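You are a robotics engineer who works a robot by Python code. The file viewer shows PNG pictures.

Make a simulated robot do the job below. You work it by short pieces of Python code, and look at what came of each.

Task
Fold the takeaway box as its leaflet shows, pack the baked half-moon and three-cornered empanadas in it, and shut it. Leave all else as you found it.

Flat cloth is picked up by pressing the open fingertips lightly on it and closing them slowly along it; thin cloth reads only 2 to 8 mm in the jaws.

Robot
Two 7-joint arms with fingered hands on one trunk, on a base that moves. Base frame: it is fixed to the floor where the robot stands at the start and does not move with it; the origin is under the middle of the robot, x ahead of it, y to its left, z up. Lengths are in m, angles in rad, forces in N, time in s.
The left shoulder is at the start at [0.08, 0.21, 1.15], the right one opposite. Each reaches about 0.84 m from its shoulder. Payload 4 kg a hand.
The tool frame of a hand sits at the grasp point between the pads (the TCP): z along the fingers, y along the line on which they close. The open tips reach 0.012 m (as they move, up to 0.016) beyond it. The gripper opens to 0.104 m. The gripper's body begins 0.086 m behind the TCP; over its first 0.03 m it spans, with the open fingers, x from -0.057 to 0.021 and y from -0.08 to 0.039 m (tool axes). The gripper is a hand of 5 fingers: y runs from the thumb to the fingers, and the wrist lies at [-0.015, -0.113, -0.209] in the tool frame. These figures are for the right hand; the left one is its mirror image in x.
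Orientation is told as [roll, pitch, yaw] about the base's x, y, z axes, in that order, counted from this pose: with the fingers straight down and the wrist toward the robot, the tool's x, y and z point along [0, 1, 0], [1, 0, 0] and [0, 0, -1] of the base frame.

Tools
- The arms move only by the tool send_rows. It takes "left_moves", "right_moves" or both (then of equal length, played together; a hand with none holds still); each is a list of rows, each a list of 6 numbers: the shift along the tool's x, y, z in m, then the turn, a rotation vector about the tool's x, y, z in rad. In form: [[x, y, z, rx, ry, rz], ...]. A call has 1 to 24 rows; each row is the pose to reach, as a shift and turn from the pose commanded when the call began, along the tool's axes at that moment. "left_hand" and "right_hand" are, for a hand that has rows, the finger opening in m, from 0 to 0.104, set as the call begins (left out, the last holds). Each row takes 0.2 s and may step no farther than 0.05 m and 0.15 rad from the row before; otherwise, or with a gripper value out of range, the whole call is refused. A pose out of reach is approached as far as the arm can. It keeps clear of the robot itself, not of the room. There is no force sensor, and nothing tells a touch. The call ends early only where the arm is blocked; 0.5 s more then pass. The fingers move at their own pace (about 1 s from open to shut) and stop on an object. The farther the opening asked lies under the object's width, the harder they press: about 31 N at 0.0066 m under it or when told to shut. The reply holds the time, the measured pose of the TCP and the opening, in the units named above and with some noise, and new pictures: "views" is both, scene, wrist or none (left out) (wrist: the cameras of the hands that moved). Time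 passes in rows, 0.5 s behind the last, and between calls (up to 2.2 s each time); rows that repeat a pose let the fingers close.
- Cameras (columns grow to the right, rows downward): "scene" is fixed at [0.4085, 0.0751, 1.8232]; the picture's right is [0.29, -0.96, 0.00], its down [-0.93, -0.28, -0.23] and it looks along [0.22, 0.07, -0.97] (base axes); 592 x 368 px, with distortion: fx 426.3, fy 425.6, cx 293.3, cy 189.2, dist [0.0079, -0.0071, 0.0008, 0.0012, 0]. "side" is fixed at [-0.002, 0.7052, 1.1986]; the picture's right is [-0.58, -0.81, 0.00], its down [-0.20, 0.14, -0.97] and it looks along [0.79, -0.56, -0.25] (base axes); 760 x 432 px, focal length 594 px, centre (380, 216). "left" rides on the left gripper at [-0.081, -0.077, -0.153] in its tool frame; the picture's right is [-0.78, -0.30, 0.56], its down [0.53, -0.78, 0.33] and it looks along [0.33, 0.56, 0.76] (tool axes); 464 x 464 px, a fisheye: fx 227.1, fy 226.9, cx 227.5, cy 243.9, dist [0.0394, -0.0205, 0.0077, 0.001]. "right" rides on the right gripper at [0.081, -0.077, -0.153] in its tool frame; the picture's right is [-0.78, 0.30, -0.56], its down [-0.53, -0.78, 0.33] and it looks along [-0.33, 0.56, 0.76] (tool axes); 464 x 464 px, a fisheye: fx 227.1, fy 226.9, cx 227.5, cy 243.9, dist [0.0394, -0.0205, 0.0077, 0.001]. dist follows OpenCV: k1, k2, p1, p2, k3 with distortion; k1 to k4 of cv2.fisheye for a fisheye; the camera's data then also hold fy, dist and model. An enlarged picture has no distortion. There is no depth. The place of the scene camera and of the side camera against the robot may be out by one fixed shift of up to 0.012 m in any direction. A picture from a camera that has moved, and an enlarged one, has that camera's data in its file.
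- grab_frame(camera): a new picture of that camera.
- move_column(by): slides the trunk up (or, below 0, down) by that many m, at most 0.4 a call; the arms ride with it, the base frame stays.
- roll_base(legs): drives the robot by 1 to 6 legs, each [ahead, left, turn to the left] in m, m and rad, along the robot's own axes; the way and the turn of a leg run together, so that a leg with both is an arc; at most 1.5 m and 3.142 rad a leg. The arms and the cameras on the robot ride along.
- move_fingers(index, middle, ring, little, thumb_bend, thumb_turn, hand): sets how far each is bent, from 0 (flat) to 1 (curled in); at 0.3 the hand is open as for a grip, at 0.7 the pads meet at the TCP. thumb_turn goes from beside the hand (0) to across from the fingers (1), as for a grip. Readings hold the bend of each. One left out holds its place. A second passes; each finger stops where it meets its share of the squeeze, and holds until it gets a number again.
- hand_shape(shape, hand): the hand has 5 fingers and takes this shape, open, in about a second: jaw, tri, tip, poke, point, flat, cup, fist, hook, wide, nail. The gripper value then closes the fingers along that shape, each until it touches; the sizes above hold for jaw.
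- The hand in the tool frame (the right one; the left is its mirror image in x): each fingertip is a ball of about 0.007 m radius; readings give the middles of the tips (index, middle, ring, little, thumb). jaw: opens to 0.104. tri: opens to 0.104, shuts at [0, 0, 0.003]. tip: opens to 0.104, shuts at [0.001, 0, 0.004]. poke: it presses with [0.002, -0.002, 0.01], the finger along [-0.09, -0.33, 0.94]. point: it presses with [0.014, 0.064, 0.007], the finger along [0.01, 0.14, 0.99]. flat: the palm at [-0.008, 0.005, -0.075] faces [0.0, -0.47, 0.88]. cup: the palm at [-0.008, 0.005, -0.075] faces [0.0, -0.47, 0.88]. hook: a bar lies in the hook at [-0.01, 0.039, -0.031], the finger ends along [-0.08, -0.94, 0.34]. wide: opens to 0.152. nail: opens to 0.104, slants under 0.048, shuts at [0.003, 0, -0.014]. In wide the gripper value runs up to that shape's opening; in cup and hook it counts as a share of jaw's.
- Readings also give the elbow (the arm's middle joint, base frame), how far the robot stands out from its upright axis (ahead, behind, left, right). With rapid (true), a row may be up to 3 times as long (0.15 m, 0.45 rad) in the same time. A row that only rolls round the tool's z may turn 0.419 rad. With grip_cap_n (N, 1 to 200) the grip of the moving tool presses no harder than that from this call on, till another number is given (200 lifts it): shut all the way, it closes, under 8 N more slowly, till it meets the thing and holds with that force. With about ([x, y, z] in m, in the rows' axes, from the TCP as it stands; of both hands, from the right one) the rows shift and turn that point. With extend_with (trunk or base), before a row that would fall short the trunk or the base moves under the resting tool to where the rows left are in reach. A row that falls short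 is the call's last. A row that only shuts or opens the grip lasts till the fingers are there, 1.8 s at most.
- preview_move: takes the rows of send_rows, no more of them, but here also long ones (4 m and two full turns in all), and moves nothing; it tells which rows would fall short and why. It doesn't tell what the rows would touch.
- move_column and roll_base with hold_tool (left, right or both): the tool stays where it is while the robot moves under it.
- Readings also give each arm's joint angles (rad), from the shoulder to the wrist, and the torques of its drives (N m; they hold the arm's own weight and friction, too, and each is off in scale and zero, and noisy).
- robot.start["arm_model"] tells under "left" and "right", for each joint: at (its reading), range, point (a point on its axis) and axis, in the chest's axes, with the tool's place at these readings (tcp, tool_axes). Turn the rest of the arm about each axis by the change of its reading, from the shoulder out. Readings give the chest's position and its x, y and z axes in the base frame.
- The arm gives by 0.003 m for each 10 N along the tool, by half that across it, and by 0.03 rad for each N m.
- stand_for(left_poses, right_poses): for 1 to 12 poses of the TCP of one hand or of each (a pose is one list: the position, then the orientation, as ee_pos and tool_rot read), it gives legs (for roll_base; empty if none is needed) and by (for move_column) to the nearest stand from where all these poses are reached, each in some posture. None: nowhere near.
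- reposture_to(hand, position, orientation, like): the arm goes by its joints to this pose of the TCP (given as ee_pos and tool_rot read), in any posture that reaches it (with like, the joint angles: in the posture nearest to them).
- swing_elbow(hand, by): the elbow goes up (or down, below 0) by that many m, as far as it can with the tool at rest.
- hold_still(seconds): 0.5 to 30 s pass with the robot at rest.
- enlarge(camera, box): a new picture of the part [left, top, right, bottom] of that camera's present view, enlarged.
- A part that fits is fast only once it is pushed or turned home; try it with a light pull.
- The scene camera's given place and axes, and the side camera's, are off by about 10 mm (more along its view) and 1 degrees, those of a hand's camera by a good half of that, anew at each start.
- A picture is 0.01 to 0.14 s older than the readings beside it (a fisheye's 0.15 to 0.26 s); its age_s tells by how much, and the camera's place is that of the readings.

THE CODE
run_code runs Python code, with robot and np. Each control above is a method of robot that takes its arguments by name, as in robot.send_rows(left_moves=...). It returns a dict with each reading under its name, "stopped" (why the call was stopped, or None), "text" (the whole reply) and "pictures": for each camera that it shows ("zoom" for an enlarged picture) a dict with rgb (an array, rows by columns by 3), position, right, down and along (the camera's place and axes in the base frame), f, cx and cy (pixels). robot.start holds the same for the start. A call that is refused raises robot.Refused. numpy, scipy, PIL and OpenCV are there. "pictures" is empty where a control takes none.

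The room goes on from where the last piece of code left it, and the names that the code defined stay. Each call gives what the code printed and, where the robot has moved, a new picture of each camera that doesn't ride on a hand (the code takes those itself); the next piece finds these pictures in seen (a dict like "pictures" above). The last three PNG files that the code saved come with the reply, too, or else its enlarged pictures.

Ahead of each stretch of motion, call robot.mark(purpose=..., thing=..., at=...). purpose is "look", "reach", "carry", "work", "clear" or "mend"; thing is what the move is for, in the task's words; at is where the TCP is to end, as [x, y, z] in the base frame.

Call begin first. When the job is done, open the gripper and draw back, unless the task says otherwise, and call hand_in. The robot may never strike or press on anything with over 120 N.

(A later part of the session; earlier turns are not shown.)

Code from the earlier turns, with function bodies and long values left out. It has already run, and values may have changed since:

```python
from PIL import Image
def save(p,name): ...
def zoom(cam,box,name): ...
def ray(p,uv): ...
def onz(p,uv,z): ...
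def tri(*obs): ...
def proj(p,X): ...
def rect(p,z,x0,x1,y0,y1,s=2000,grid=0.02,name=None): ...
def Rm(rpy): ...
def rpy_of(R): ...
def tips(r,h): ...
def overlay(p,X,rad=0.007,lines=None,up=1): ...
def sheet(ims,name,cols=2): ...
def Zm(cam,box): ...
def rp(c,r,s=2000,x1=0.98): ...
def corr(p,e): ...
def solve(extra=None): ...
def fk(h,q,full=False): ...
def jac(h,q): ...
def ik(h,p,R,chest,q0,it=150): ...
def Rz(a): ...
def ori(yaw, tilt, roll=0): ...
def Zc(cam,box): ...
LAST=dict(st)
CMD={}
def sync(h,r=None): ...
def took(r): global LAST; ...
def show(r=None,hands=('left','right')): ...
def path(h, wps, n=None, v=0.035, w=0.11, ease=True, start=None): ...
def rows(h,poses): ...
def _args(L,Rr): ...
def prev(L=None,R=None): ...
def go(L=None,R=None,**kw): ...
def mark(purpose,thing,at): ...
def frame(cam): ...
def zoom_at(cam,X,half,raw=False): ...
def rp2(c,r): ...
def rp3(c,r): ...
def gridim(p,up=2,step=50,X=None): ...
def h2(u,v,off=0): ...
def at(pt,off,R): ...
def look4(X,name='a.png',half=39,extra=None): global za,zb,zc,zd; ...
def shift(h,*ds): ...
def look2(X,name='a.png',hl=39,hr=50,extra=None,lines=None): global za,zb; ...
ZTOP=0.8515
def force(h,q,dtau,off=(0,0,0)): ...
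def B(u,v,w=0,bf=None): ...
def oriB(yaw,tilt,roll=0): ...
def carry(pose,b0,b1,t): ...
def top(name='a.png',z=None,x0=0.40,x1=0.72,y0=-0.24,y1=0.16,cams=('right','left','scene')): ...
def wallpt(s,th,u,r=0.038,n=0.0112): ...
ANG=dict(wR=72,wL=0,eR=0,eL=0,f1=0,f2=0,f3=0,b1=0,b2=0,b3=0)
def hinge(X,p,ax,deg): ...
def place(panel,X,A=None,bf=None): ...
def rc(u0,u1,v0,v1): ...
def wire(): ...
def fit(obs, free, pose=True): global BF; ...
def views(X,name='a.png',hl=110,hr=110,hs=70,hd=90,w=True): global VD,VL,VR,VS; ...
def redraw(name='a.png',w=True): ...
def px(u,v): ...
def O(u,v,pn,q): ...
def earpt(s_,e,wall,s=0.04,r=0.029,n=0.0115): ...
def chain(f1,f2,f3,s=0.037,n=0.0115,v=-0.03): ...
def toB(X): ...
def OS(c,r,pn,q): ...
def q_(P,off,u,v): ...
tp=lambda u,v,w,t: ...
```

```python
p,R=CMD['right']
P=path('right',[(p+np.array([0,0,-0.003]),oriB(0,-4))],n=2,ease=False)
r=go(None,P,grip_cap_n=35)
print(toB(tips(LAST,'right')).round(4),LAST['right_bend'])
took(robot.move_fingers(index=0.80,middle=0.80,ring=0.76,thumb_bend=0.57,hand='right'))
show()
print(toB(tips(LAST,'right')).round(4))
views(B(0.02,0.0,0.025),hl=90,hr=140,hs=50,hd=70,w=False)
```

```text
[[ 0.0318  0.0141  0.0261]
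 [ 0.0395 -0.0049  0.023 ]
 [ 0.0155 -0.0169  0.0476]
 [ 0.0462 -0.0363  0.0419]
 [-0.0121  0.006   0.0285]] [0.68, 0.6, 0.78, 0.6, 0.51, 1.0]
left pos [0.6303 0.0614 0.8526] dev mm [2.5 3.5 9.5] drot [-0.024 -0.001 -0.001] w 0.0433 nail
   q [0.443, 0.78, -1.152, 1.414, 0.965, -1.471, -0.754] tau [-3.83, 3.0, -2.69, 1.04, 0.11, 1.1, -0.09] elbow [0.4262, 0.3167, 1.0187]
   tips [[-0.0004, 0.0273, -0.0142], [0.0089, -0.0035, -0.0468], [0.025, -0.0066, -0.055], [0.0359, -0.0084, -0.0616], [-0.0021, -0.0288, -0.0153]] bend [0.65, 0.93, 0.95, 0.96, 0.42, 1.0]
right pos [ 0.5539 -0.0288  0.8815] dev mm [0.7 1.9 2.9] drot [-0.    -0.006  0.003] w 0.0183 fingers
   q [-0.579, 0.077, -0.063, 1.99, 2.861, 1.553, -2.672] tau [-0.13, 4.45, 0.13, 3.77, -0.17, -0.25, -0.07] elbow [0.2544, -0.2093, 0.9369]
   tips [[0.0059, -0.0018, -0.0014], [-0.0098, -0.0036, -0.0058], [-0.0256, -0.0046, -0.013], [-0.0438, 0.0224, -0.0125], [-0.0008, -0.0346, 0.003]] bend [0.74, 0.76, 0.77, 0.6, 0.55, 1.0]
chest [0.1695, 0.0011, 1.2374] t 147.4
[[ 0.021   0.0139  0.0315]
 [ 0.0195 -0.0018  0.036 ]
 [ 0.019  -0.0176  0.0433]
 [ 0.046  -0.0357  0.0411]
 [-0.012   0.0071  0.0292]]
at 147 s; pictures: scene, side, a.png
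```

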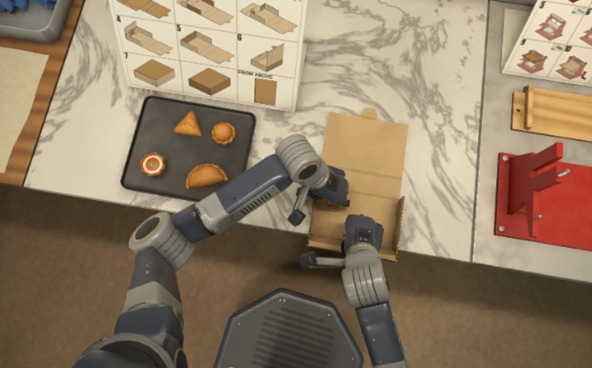

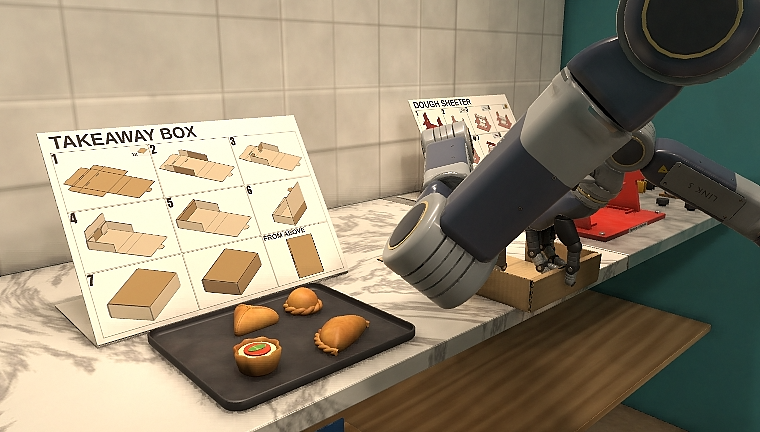

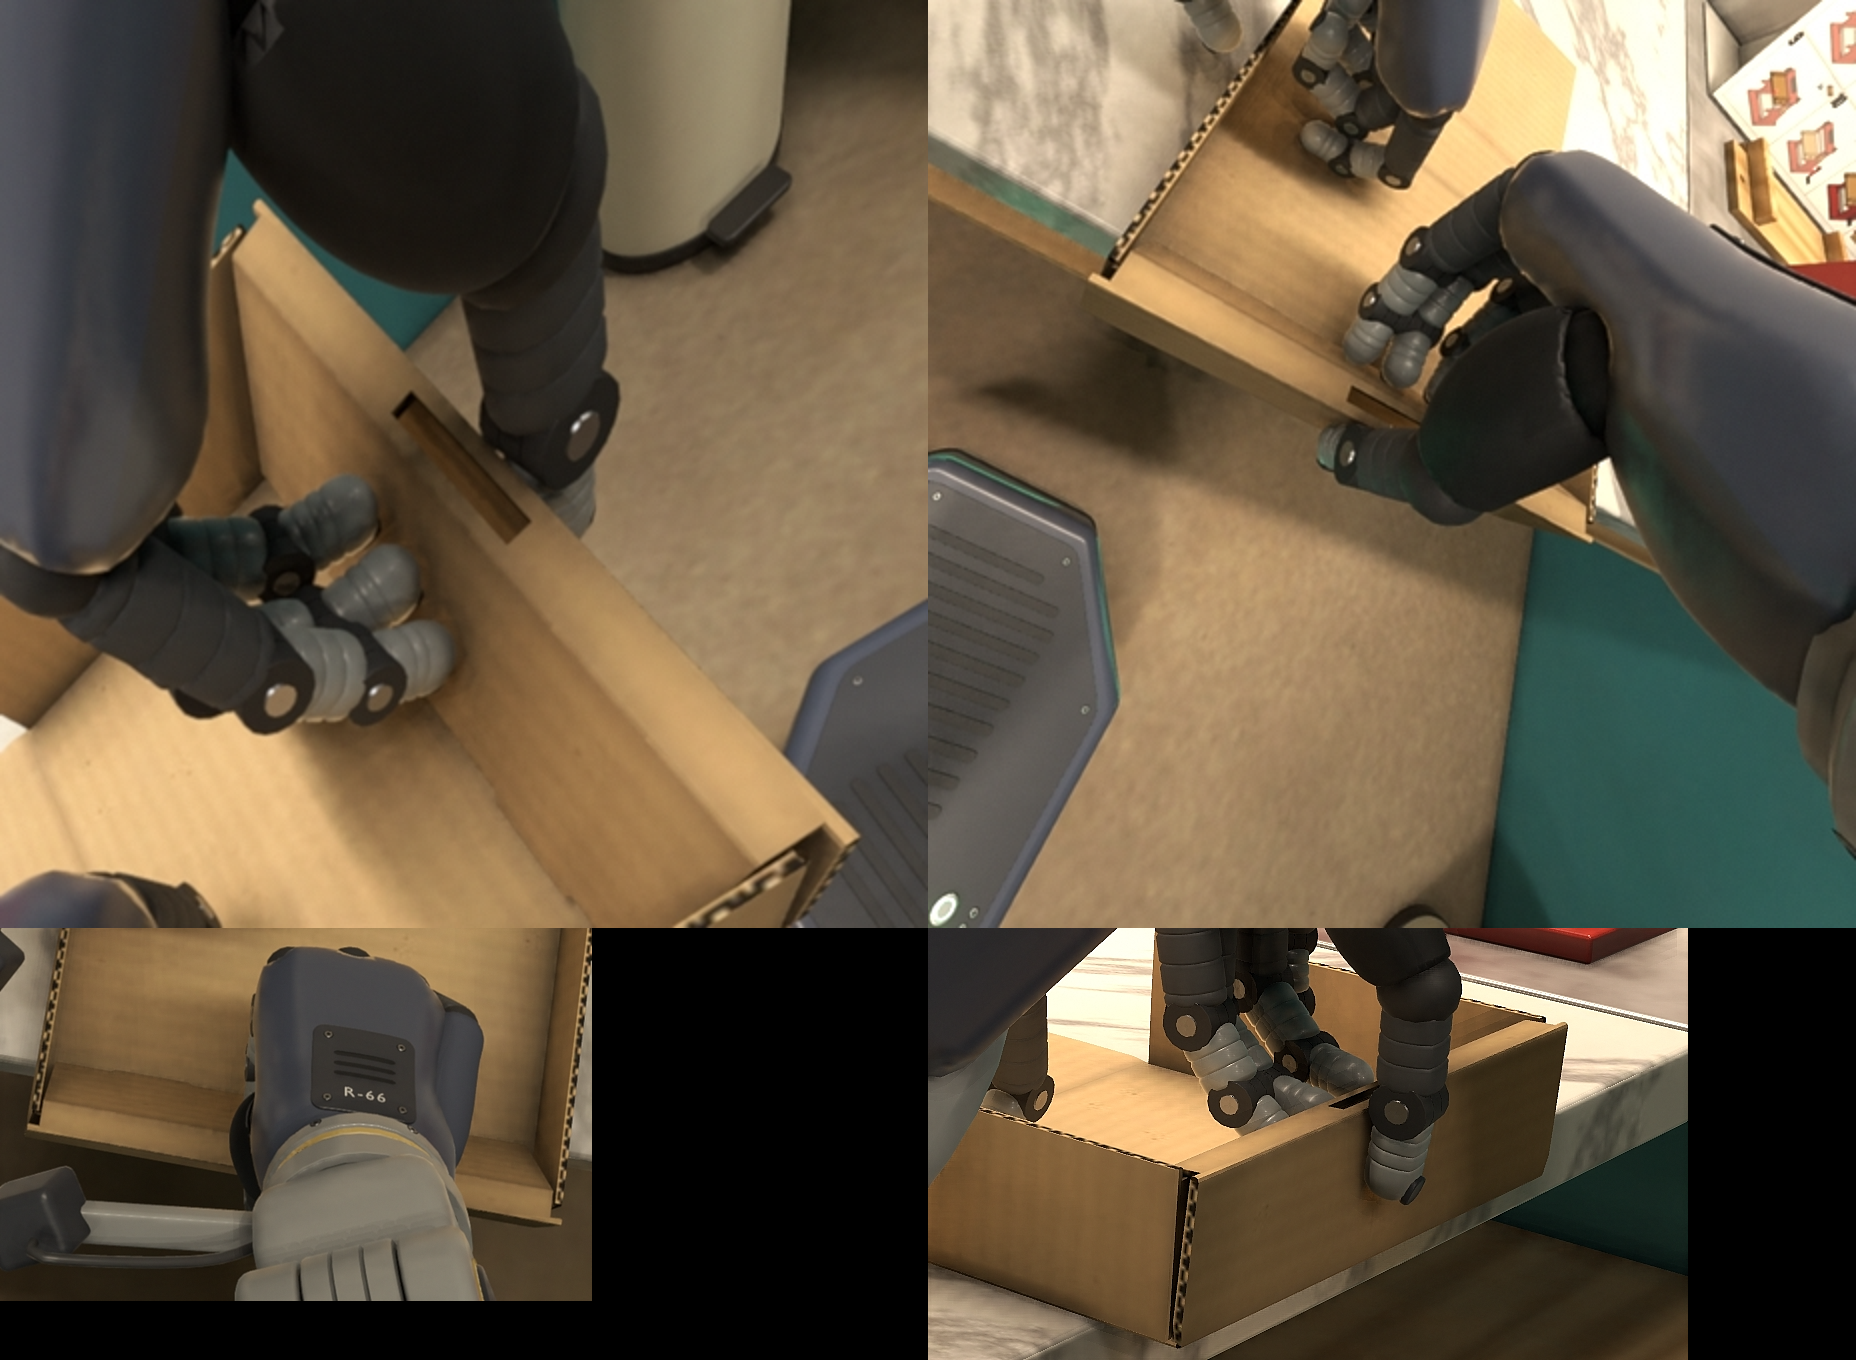

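```python
pe=B(0.005,0.007,0.025);Re=oriB(0,-2)
p,R=CMD['right']
P=[(p+0.85*(pe-p),Re),(pe,Re),(pe,Re)]
mark('work','takeaway box: inner wall out against the ears',pe)
r=go(None,P,right_hand=0.0,grip_cap_n=30)
show()
print(toB(tips(LAST,'right')).round(4))
ANG.update(f1=90,f2=88,f3=90,wL=88,eL=92,eR=92)
views(B(0.01,0.0,0.025),hl=90,hr=140,hs=50,hd=70,w=False)
```

```text
left pos [0.6279 0.0624 0.8533] dev mm [ 0.1  4.5 10.2] drot [-0.024 -0.001 -0.002] w 0.0426 nail
   q [0.443, 0.778, -1.152, 1.415, 0.967, -1.471, -0.756] tau [-3.69, 2.88, -2.43, 0.3, -0.07, 1.27, -0.07] elbow [0.4262, 0.3167, 1.0187]
   tips [[-0.0023, 0.0272, -0.0149], [0.0089, -0.0035, -0.0468], [0.025, -0.0066, -0.055], [0.0359, -0.0084, -0.0616], [-0.0021, -0.0288, -0.0153]] bend [0.65, 0.93, 0.95, 0.96, 0.42, 1.0]
right pos [ 0.5421 -0.0308  0.8842] dev mm [5.7 0.9 7.7] drot [ 0.004 -0.02  -0.003] w 0.0091 jaw
   q [-0.6, 0.002, -0.086, 2.047, 2.808, 1.504, -2.623] tau [-2.14, -0.39, -2.19, 1.38, 2.09, 1.34, -0.07] elbow [0.2411, -0.2221, 0.9371]
   tips [[0.0072, 0.0048, 0.0021], [-0.0067, 0.0066, 0.0024], [-0.0271, 0.004, -0.0008], [-0.0424, 0.0043, -0.0115], [-0.0004, -0.0234, 0.0035]] bend [0.71, 0.7, 0.71, 0.71, 0.58, 1.0]
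chest [0.1704, 0.0015, 1.238] t 148.5
[[ 0.0156  0.0145  0.0305]
 [ 0.0173  0.0006  0.0302]
 [ 0.0147 -0.0198  0.0334]
 [ 0.0151 -0.0352  0.044 ]
 [-0.0127  0.007   0.0296]]
at 148 s; pictures: scene, side, a.png
```

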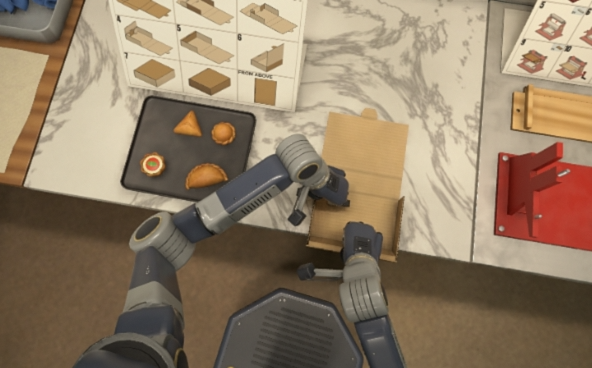

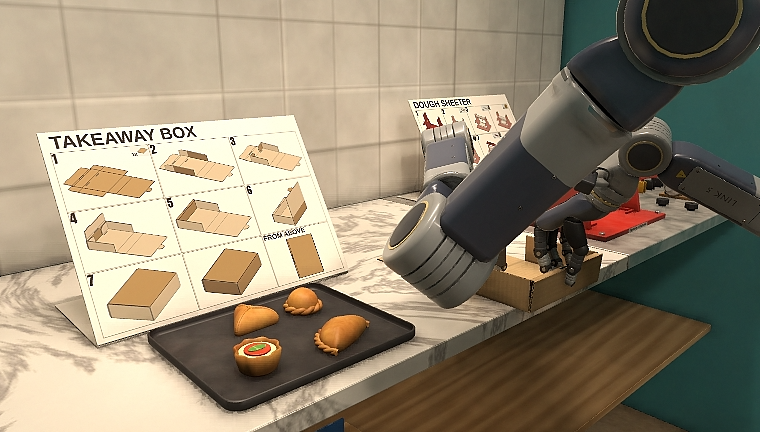

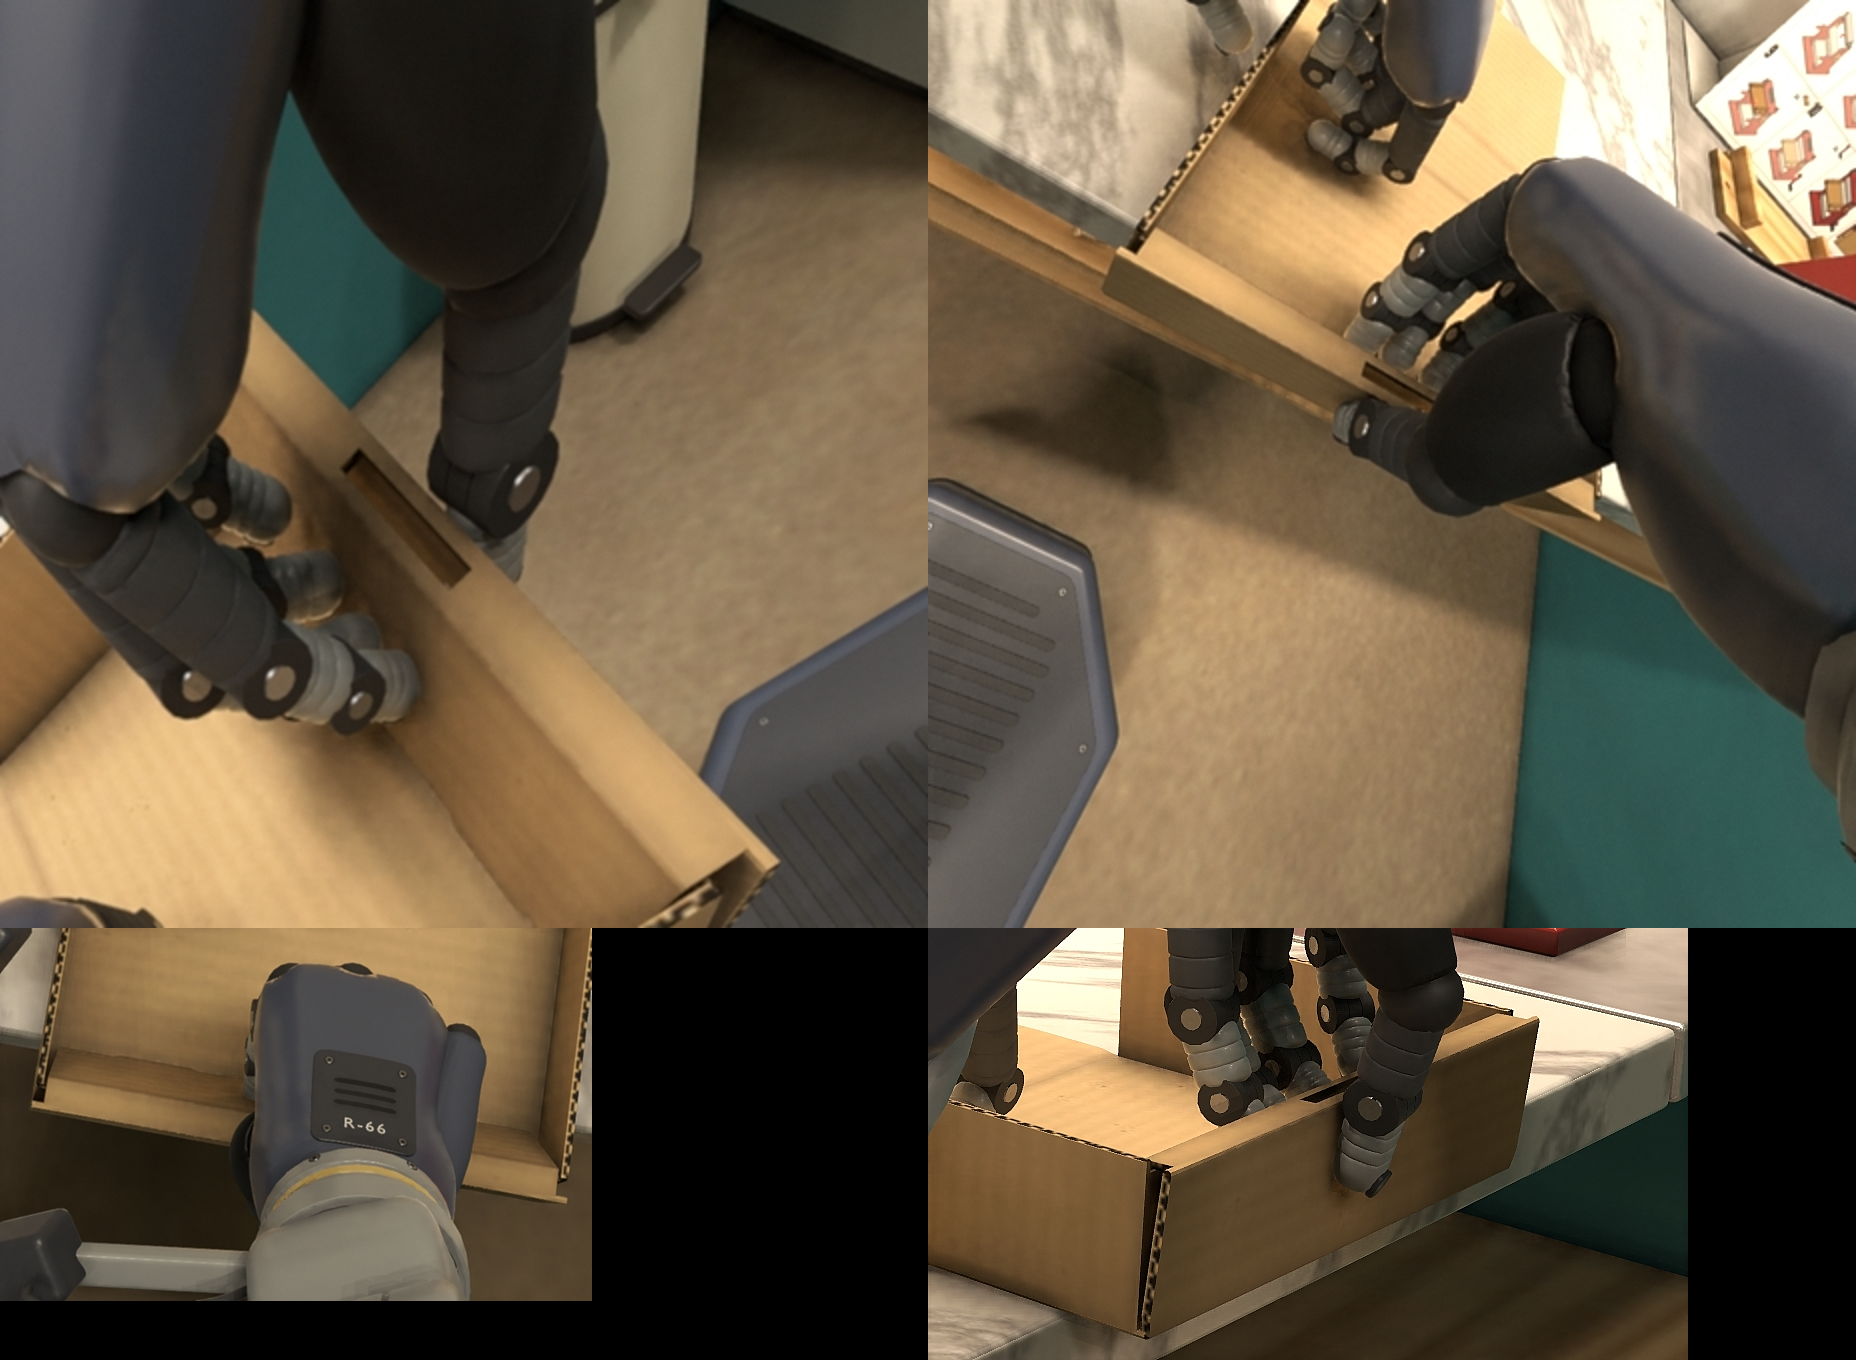

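```python
print('F right',force('right',LAST['right_joint angles'],np.array(LAST['right_joint torques'])-np.array([0.0,3.0,0.3,5.9,-0.7,-1.0,-0.09])))
pe=B(0.0115,0.007,0.0345);Re=oriB(0,-2)
p,R=CMD['right']
P=[(p+[0,0,0.007]+0.3*(pe-p)*[1,1,0],Re),(pe,Re),(pe,Re)]
r=go(None,P)
show()
print(toB(tips(LAST,'right')).round(4))
views(B(0.01,0.02,0.02),hl=90,hr=140,hs=50,hd=70,w=False)
```

```text
F right (array([ 4.4, -5.8, 11.8]), array([ 0.34,  0.77, -0.01, -0.33,  0.57,  1.16, -0.05]))
left pos [0.6303 0.0598 0.8544] dev mm [ 2.5  1.9 11.3] drot [-0.023 -0.005 -0.001] w 0.0425 nail
   q [0.442, 0.78, -1.152, 1.414, 0.965, -1.47, -0.754] tau [-3.51, 2.96, -2.7, 0.46, 0.06, 0.7, -0.03] elbow [0.4278, 0.3128, 1.0168]
   tips [[-0.0008, 0.027, -0.0148], [0.0089, -0.0035, -0.0468], [0.025, -0.0066, -0.055], [0.0359, -0.0084, -0.0616], [-0.0021, -0.0288, -0.0153]] bend [0.65, 0.93, 0.95, 0.96, 0.42, 1.0]
right pos [ 0.5404 -0.0321  0.8833] dev mm [-2.4 -1.1 -2.7] drot [-0.005  0.001  0.002] w 0.0059 jaw
   q [-0.597, 0.023, -0.086, 2.04, 2.822, 1.536, -2.641] tau [-0.04, 8.56, 0.06, 7.4, -0.41, -2.04, 0.12] elbow [0.2409, -0.2195, 0.9362]
   tips [[0.0066, 0.0001, 0.002], [-0.0089, 0.0007, 0.0006], [-0.0271, 0.0021, -0.003], [-0.0424, 0.0043, -0.0115], [-0.0004, -0.0196, 0.0028]] bend [0.72, 0.73, 0.72, 0.71, 0.59, 1.0]
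chest [0.1695, 0.0013, 1.2376] t 149.5
[[ 0.009   0.0127  0.0298]
 [ 0.0097 -0.0027  0.0312]
 [ 0.0112 -0.0209  0.0349]
 [ 0.0138 -0.0362  0.0433]
 [-0.0107  0.0057  0.0297]]
at 149 s; pictures: scene, side, a.png
```

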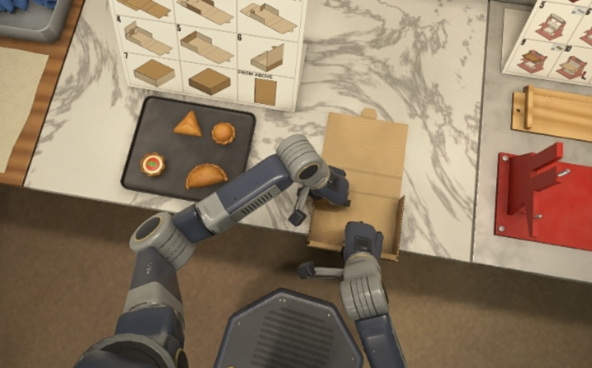

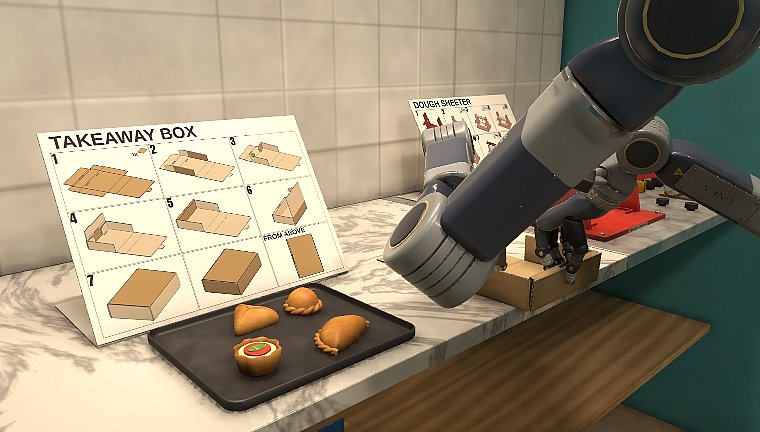

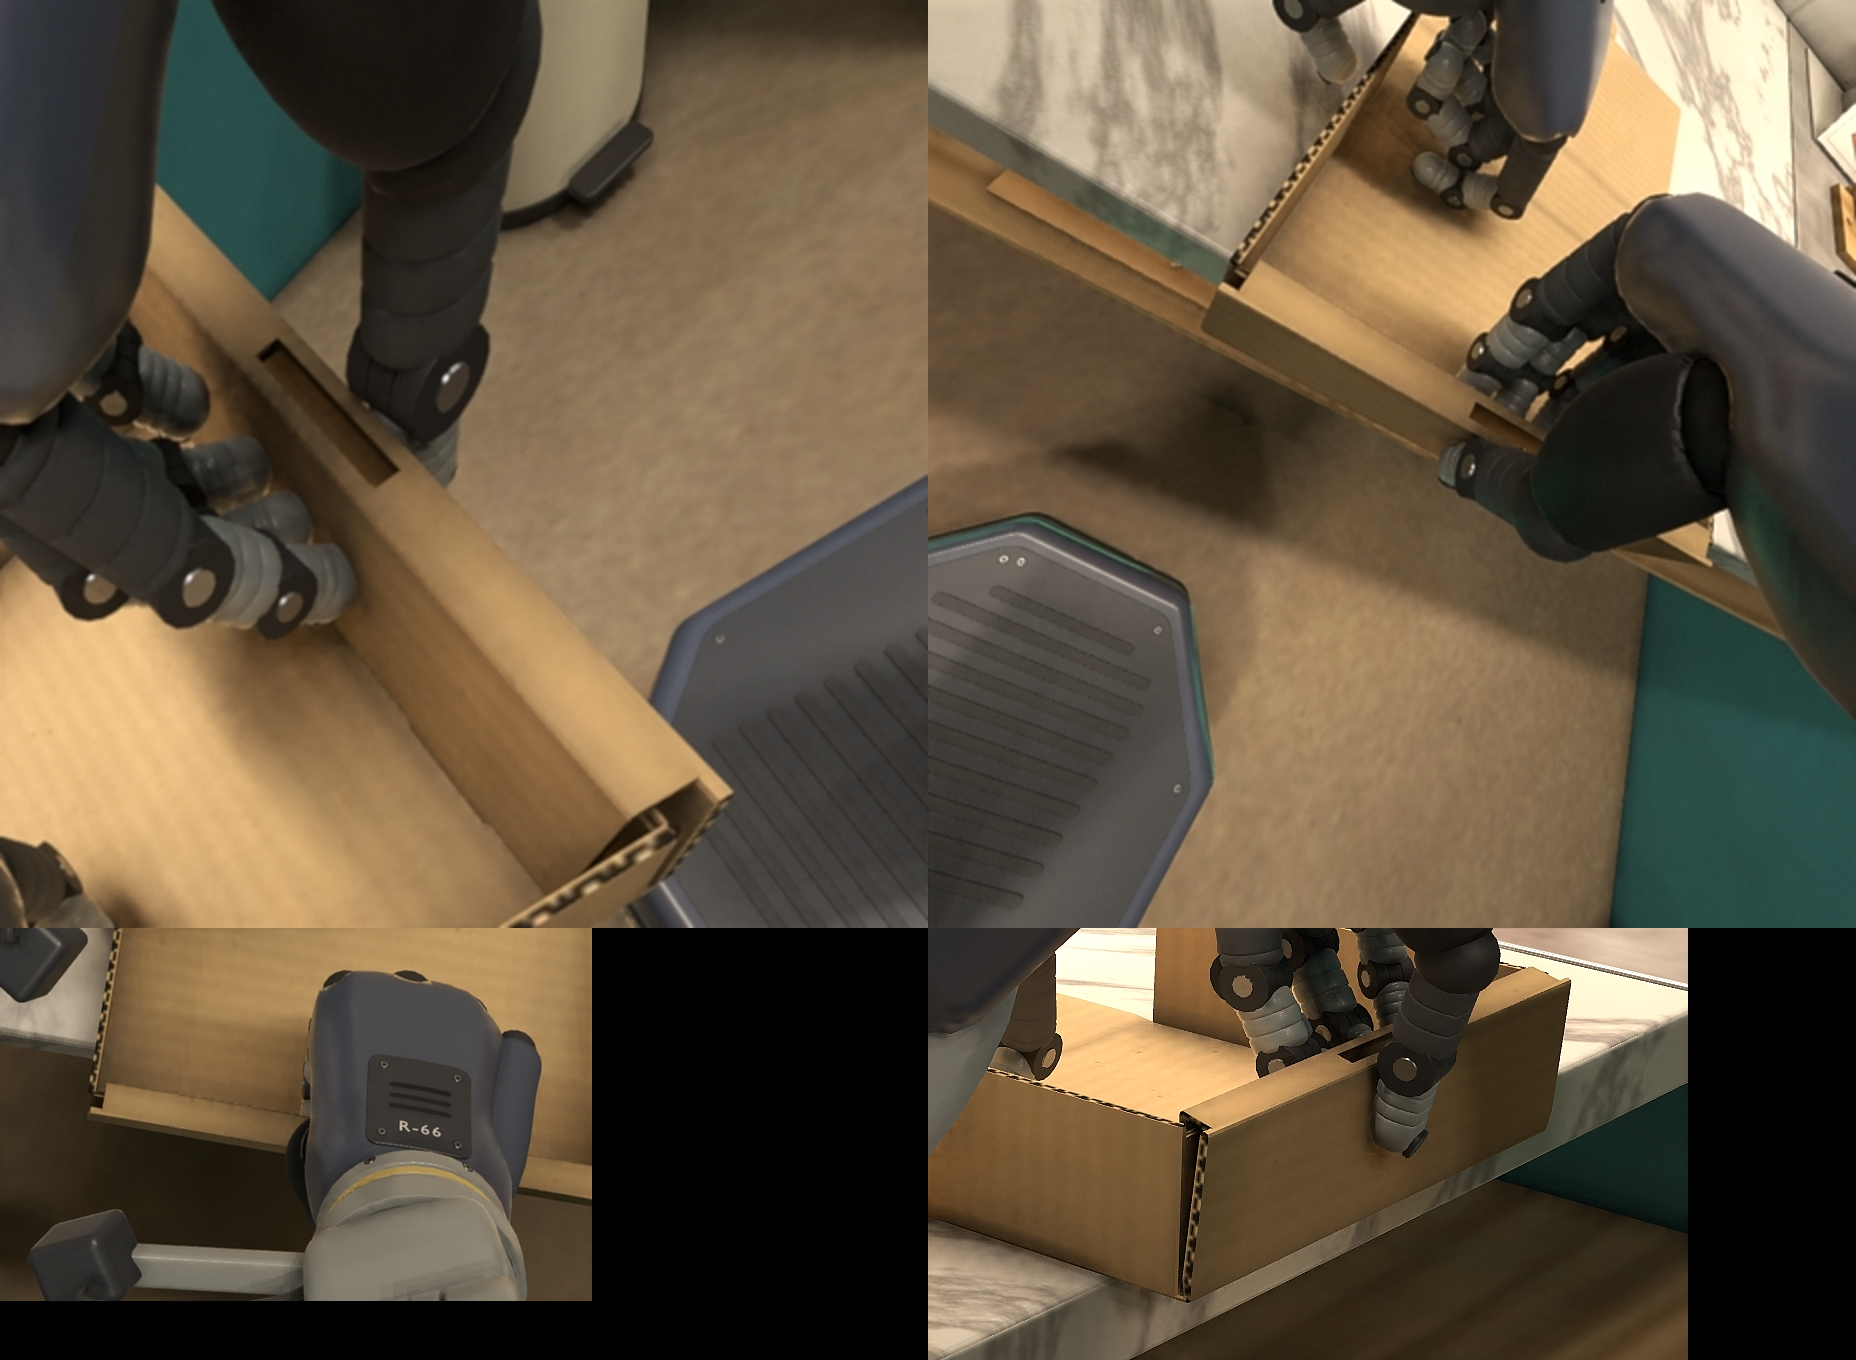

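```python
views(B(0.008,0.07,0.025),hl=45,hr=45,hs=25,hd=32,w=False)
```

```text
at 149 s; pictures: a.png
```

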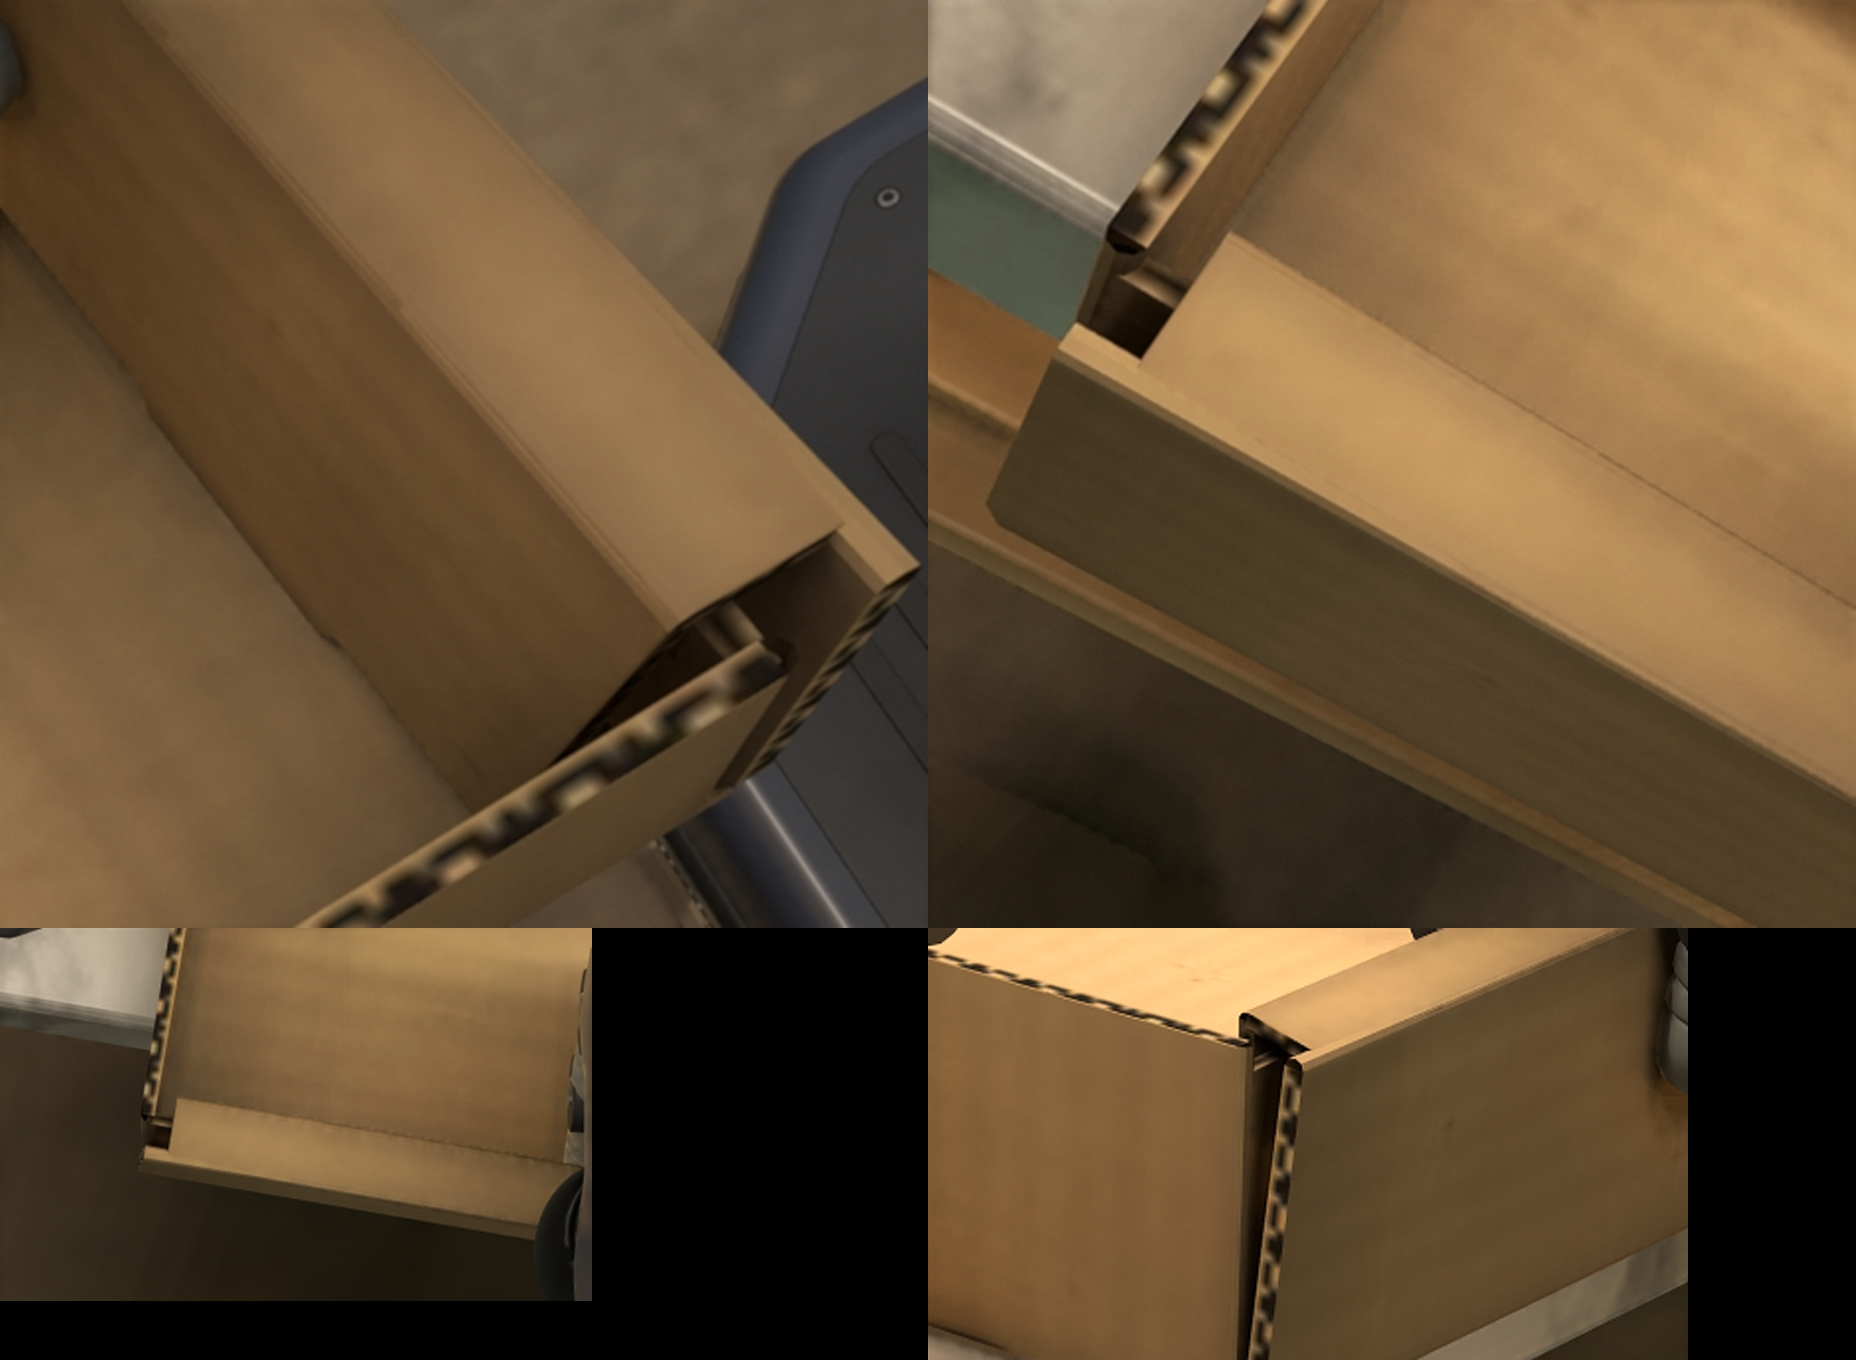

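```python
def T3(*uv):
    r=tri(*[px(*q) for q in uv]); return r
for nm,uv in {'wall top outer':[(1247,1046),(1107,236),(785,678),(142,1113)],'wall top inner':[(1146,247),(760,645),(155,1115)],'rim rear':[(1243,1015),(1230,233),(678,625),(177,1099)],'front top outer':[(1304,1068),(1060,347),(920,567),(141,1157)],'front top inner':[(1077,323),(887,587),(144,1146),(1289,1060)],'ear top':[(1125,270),(752,632),(1262,1062)]}.items():
    X=T3(*uv); 
    if isinstance(X,tuple): print(nm,toB(X[0]).round(4),X[1:])
    else: print(nm,toB(X).round(4))
for q in [(150,412),(320,635),(328,640),(0,210),(478,812)]:
    print(q,toB(onz(*px(*q),ZTOP)).round(4))
print(toB(onz(*px(987,503),ZTOP-0.0015)).round(4))
```

```text
wall top outer [0.0008 0.0975 0.047 ] ([0.0007686519709644797, 0.0017207668926741476, 0.0014862493551348684, 0.0009203041964082446],)
wall top inner [0.0012 0.0954 0.0466] ([0.0017327563331894253, 0.0013557128820303958, 0.0005629755170131735],)
rim rear [0.0043 0.092  0.0488] ([0.00016999142746621168, 0.0019256646735642065, 0.0015950890929392462, 0.0006919794532595436],)
front top outer [-0.0072  0.0962  0.0464] ([0.00017868601507936593, 0.0020308149629941967, 0.001509811066556966, 0.0010316628590489529],)
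front top inner [-0.0052  0.0962  0.0468] ([0.001984294597772897, 0.0015748519209859682, 0.0009574779380820305, 1.644701866687543e-05],)
ear top [-0.      0.0946  0.0446] ([0.000655541669333164, 0.0007794153315613652, 0.0002901539053522805],)
(150, 412) [0.0152 0.039  0.    ]
(320, 635) [0.0151 0.067  0.    ]
(328, 640) [0.0148 0.0678 0.    ]
(0, 210) [0.0151 0.0108 0.    ]
(478, 812) [0.0135 0.0881 0.    ]
[-0.0032  0.0945 -0.0015]
at 149 s; pictures: none, as the robot has not moved
```

```python
ANG.update(f1=84,f2=85,f3=92,wL=90,eL=90,eR=90)
views(B(0.008,0.025,0.02),hl=60,hr=70,hs=40,hd=45,w=False)
T=tips(LAST,'right')
ims=[overlay(VL,T,lines=wire(),up=2),overlay(VR,T,lines=wire(),up=2),overlay(VS,T,lines=wire(),up=1),overlay(VD,T,lines=wire(),up=1)]
S=Image.new('RGB',(1856,928+432))
for i,xy in zip(ims,((0,0),(928,0),(0,928),(928,928))): S.paste(i,xy)
S.save('b.png')
```

```text
at 149 s; pictures: a.png, b.png
```

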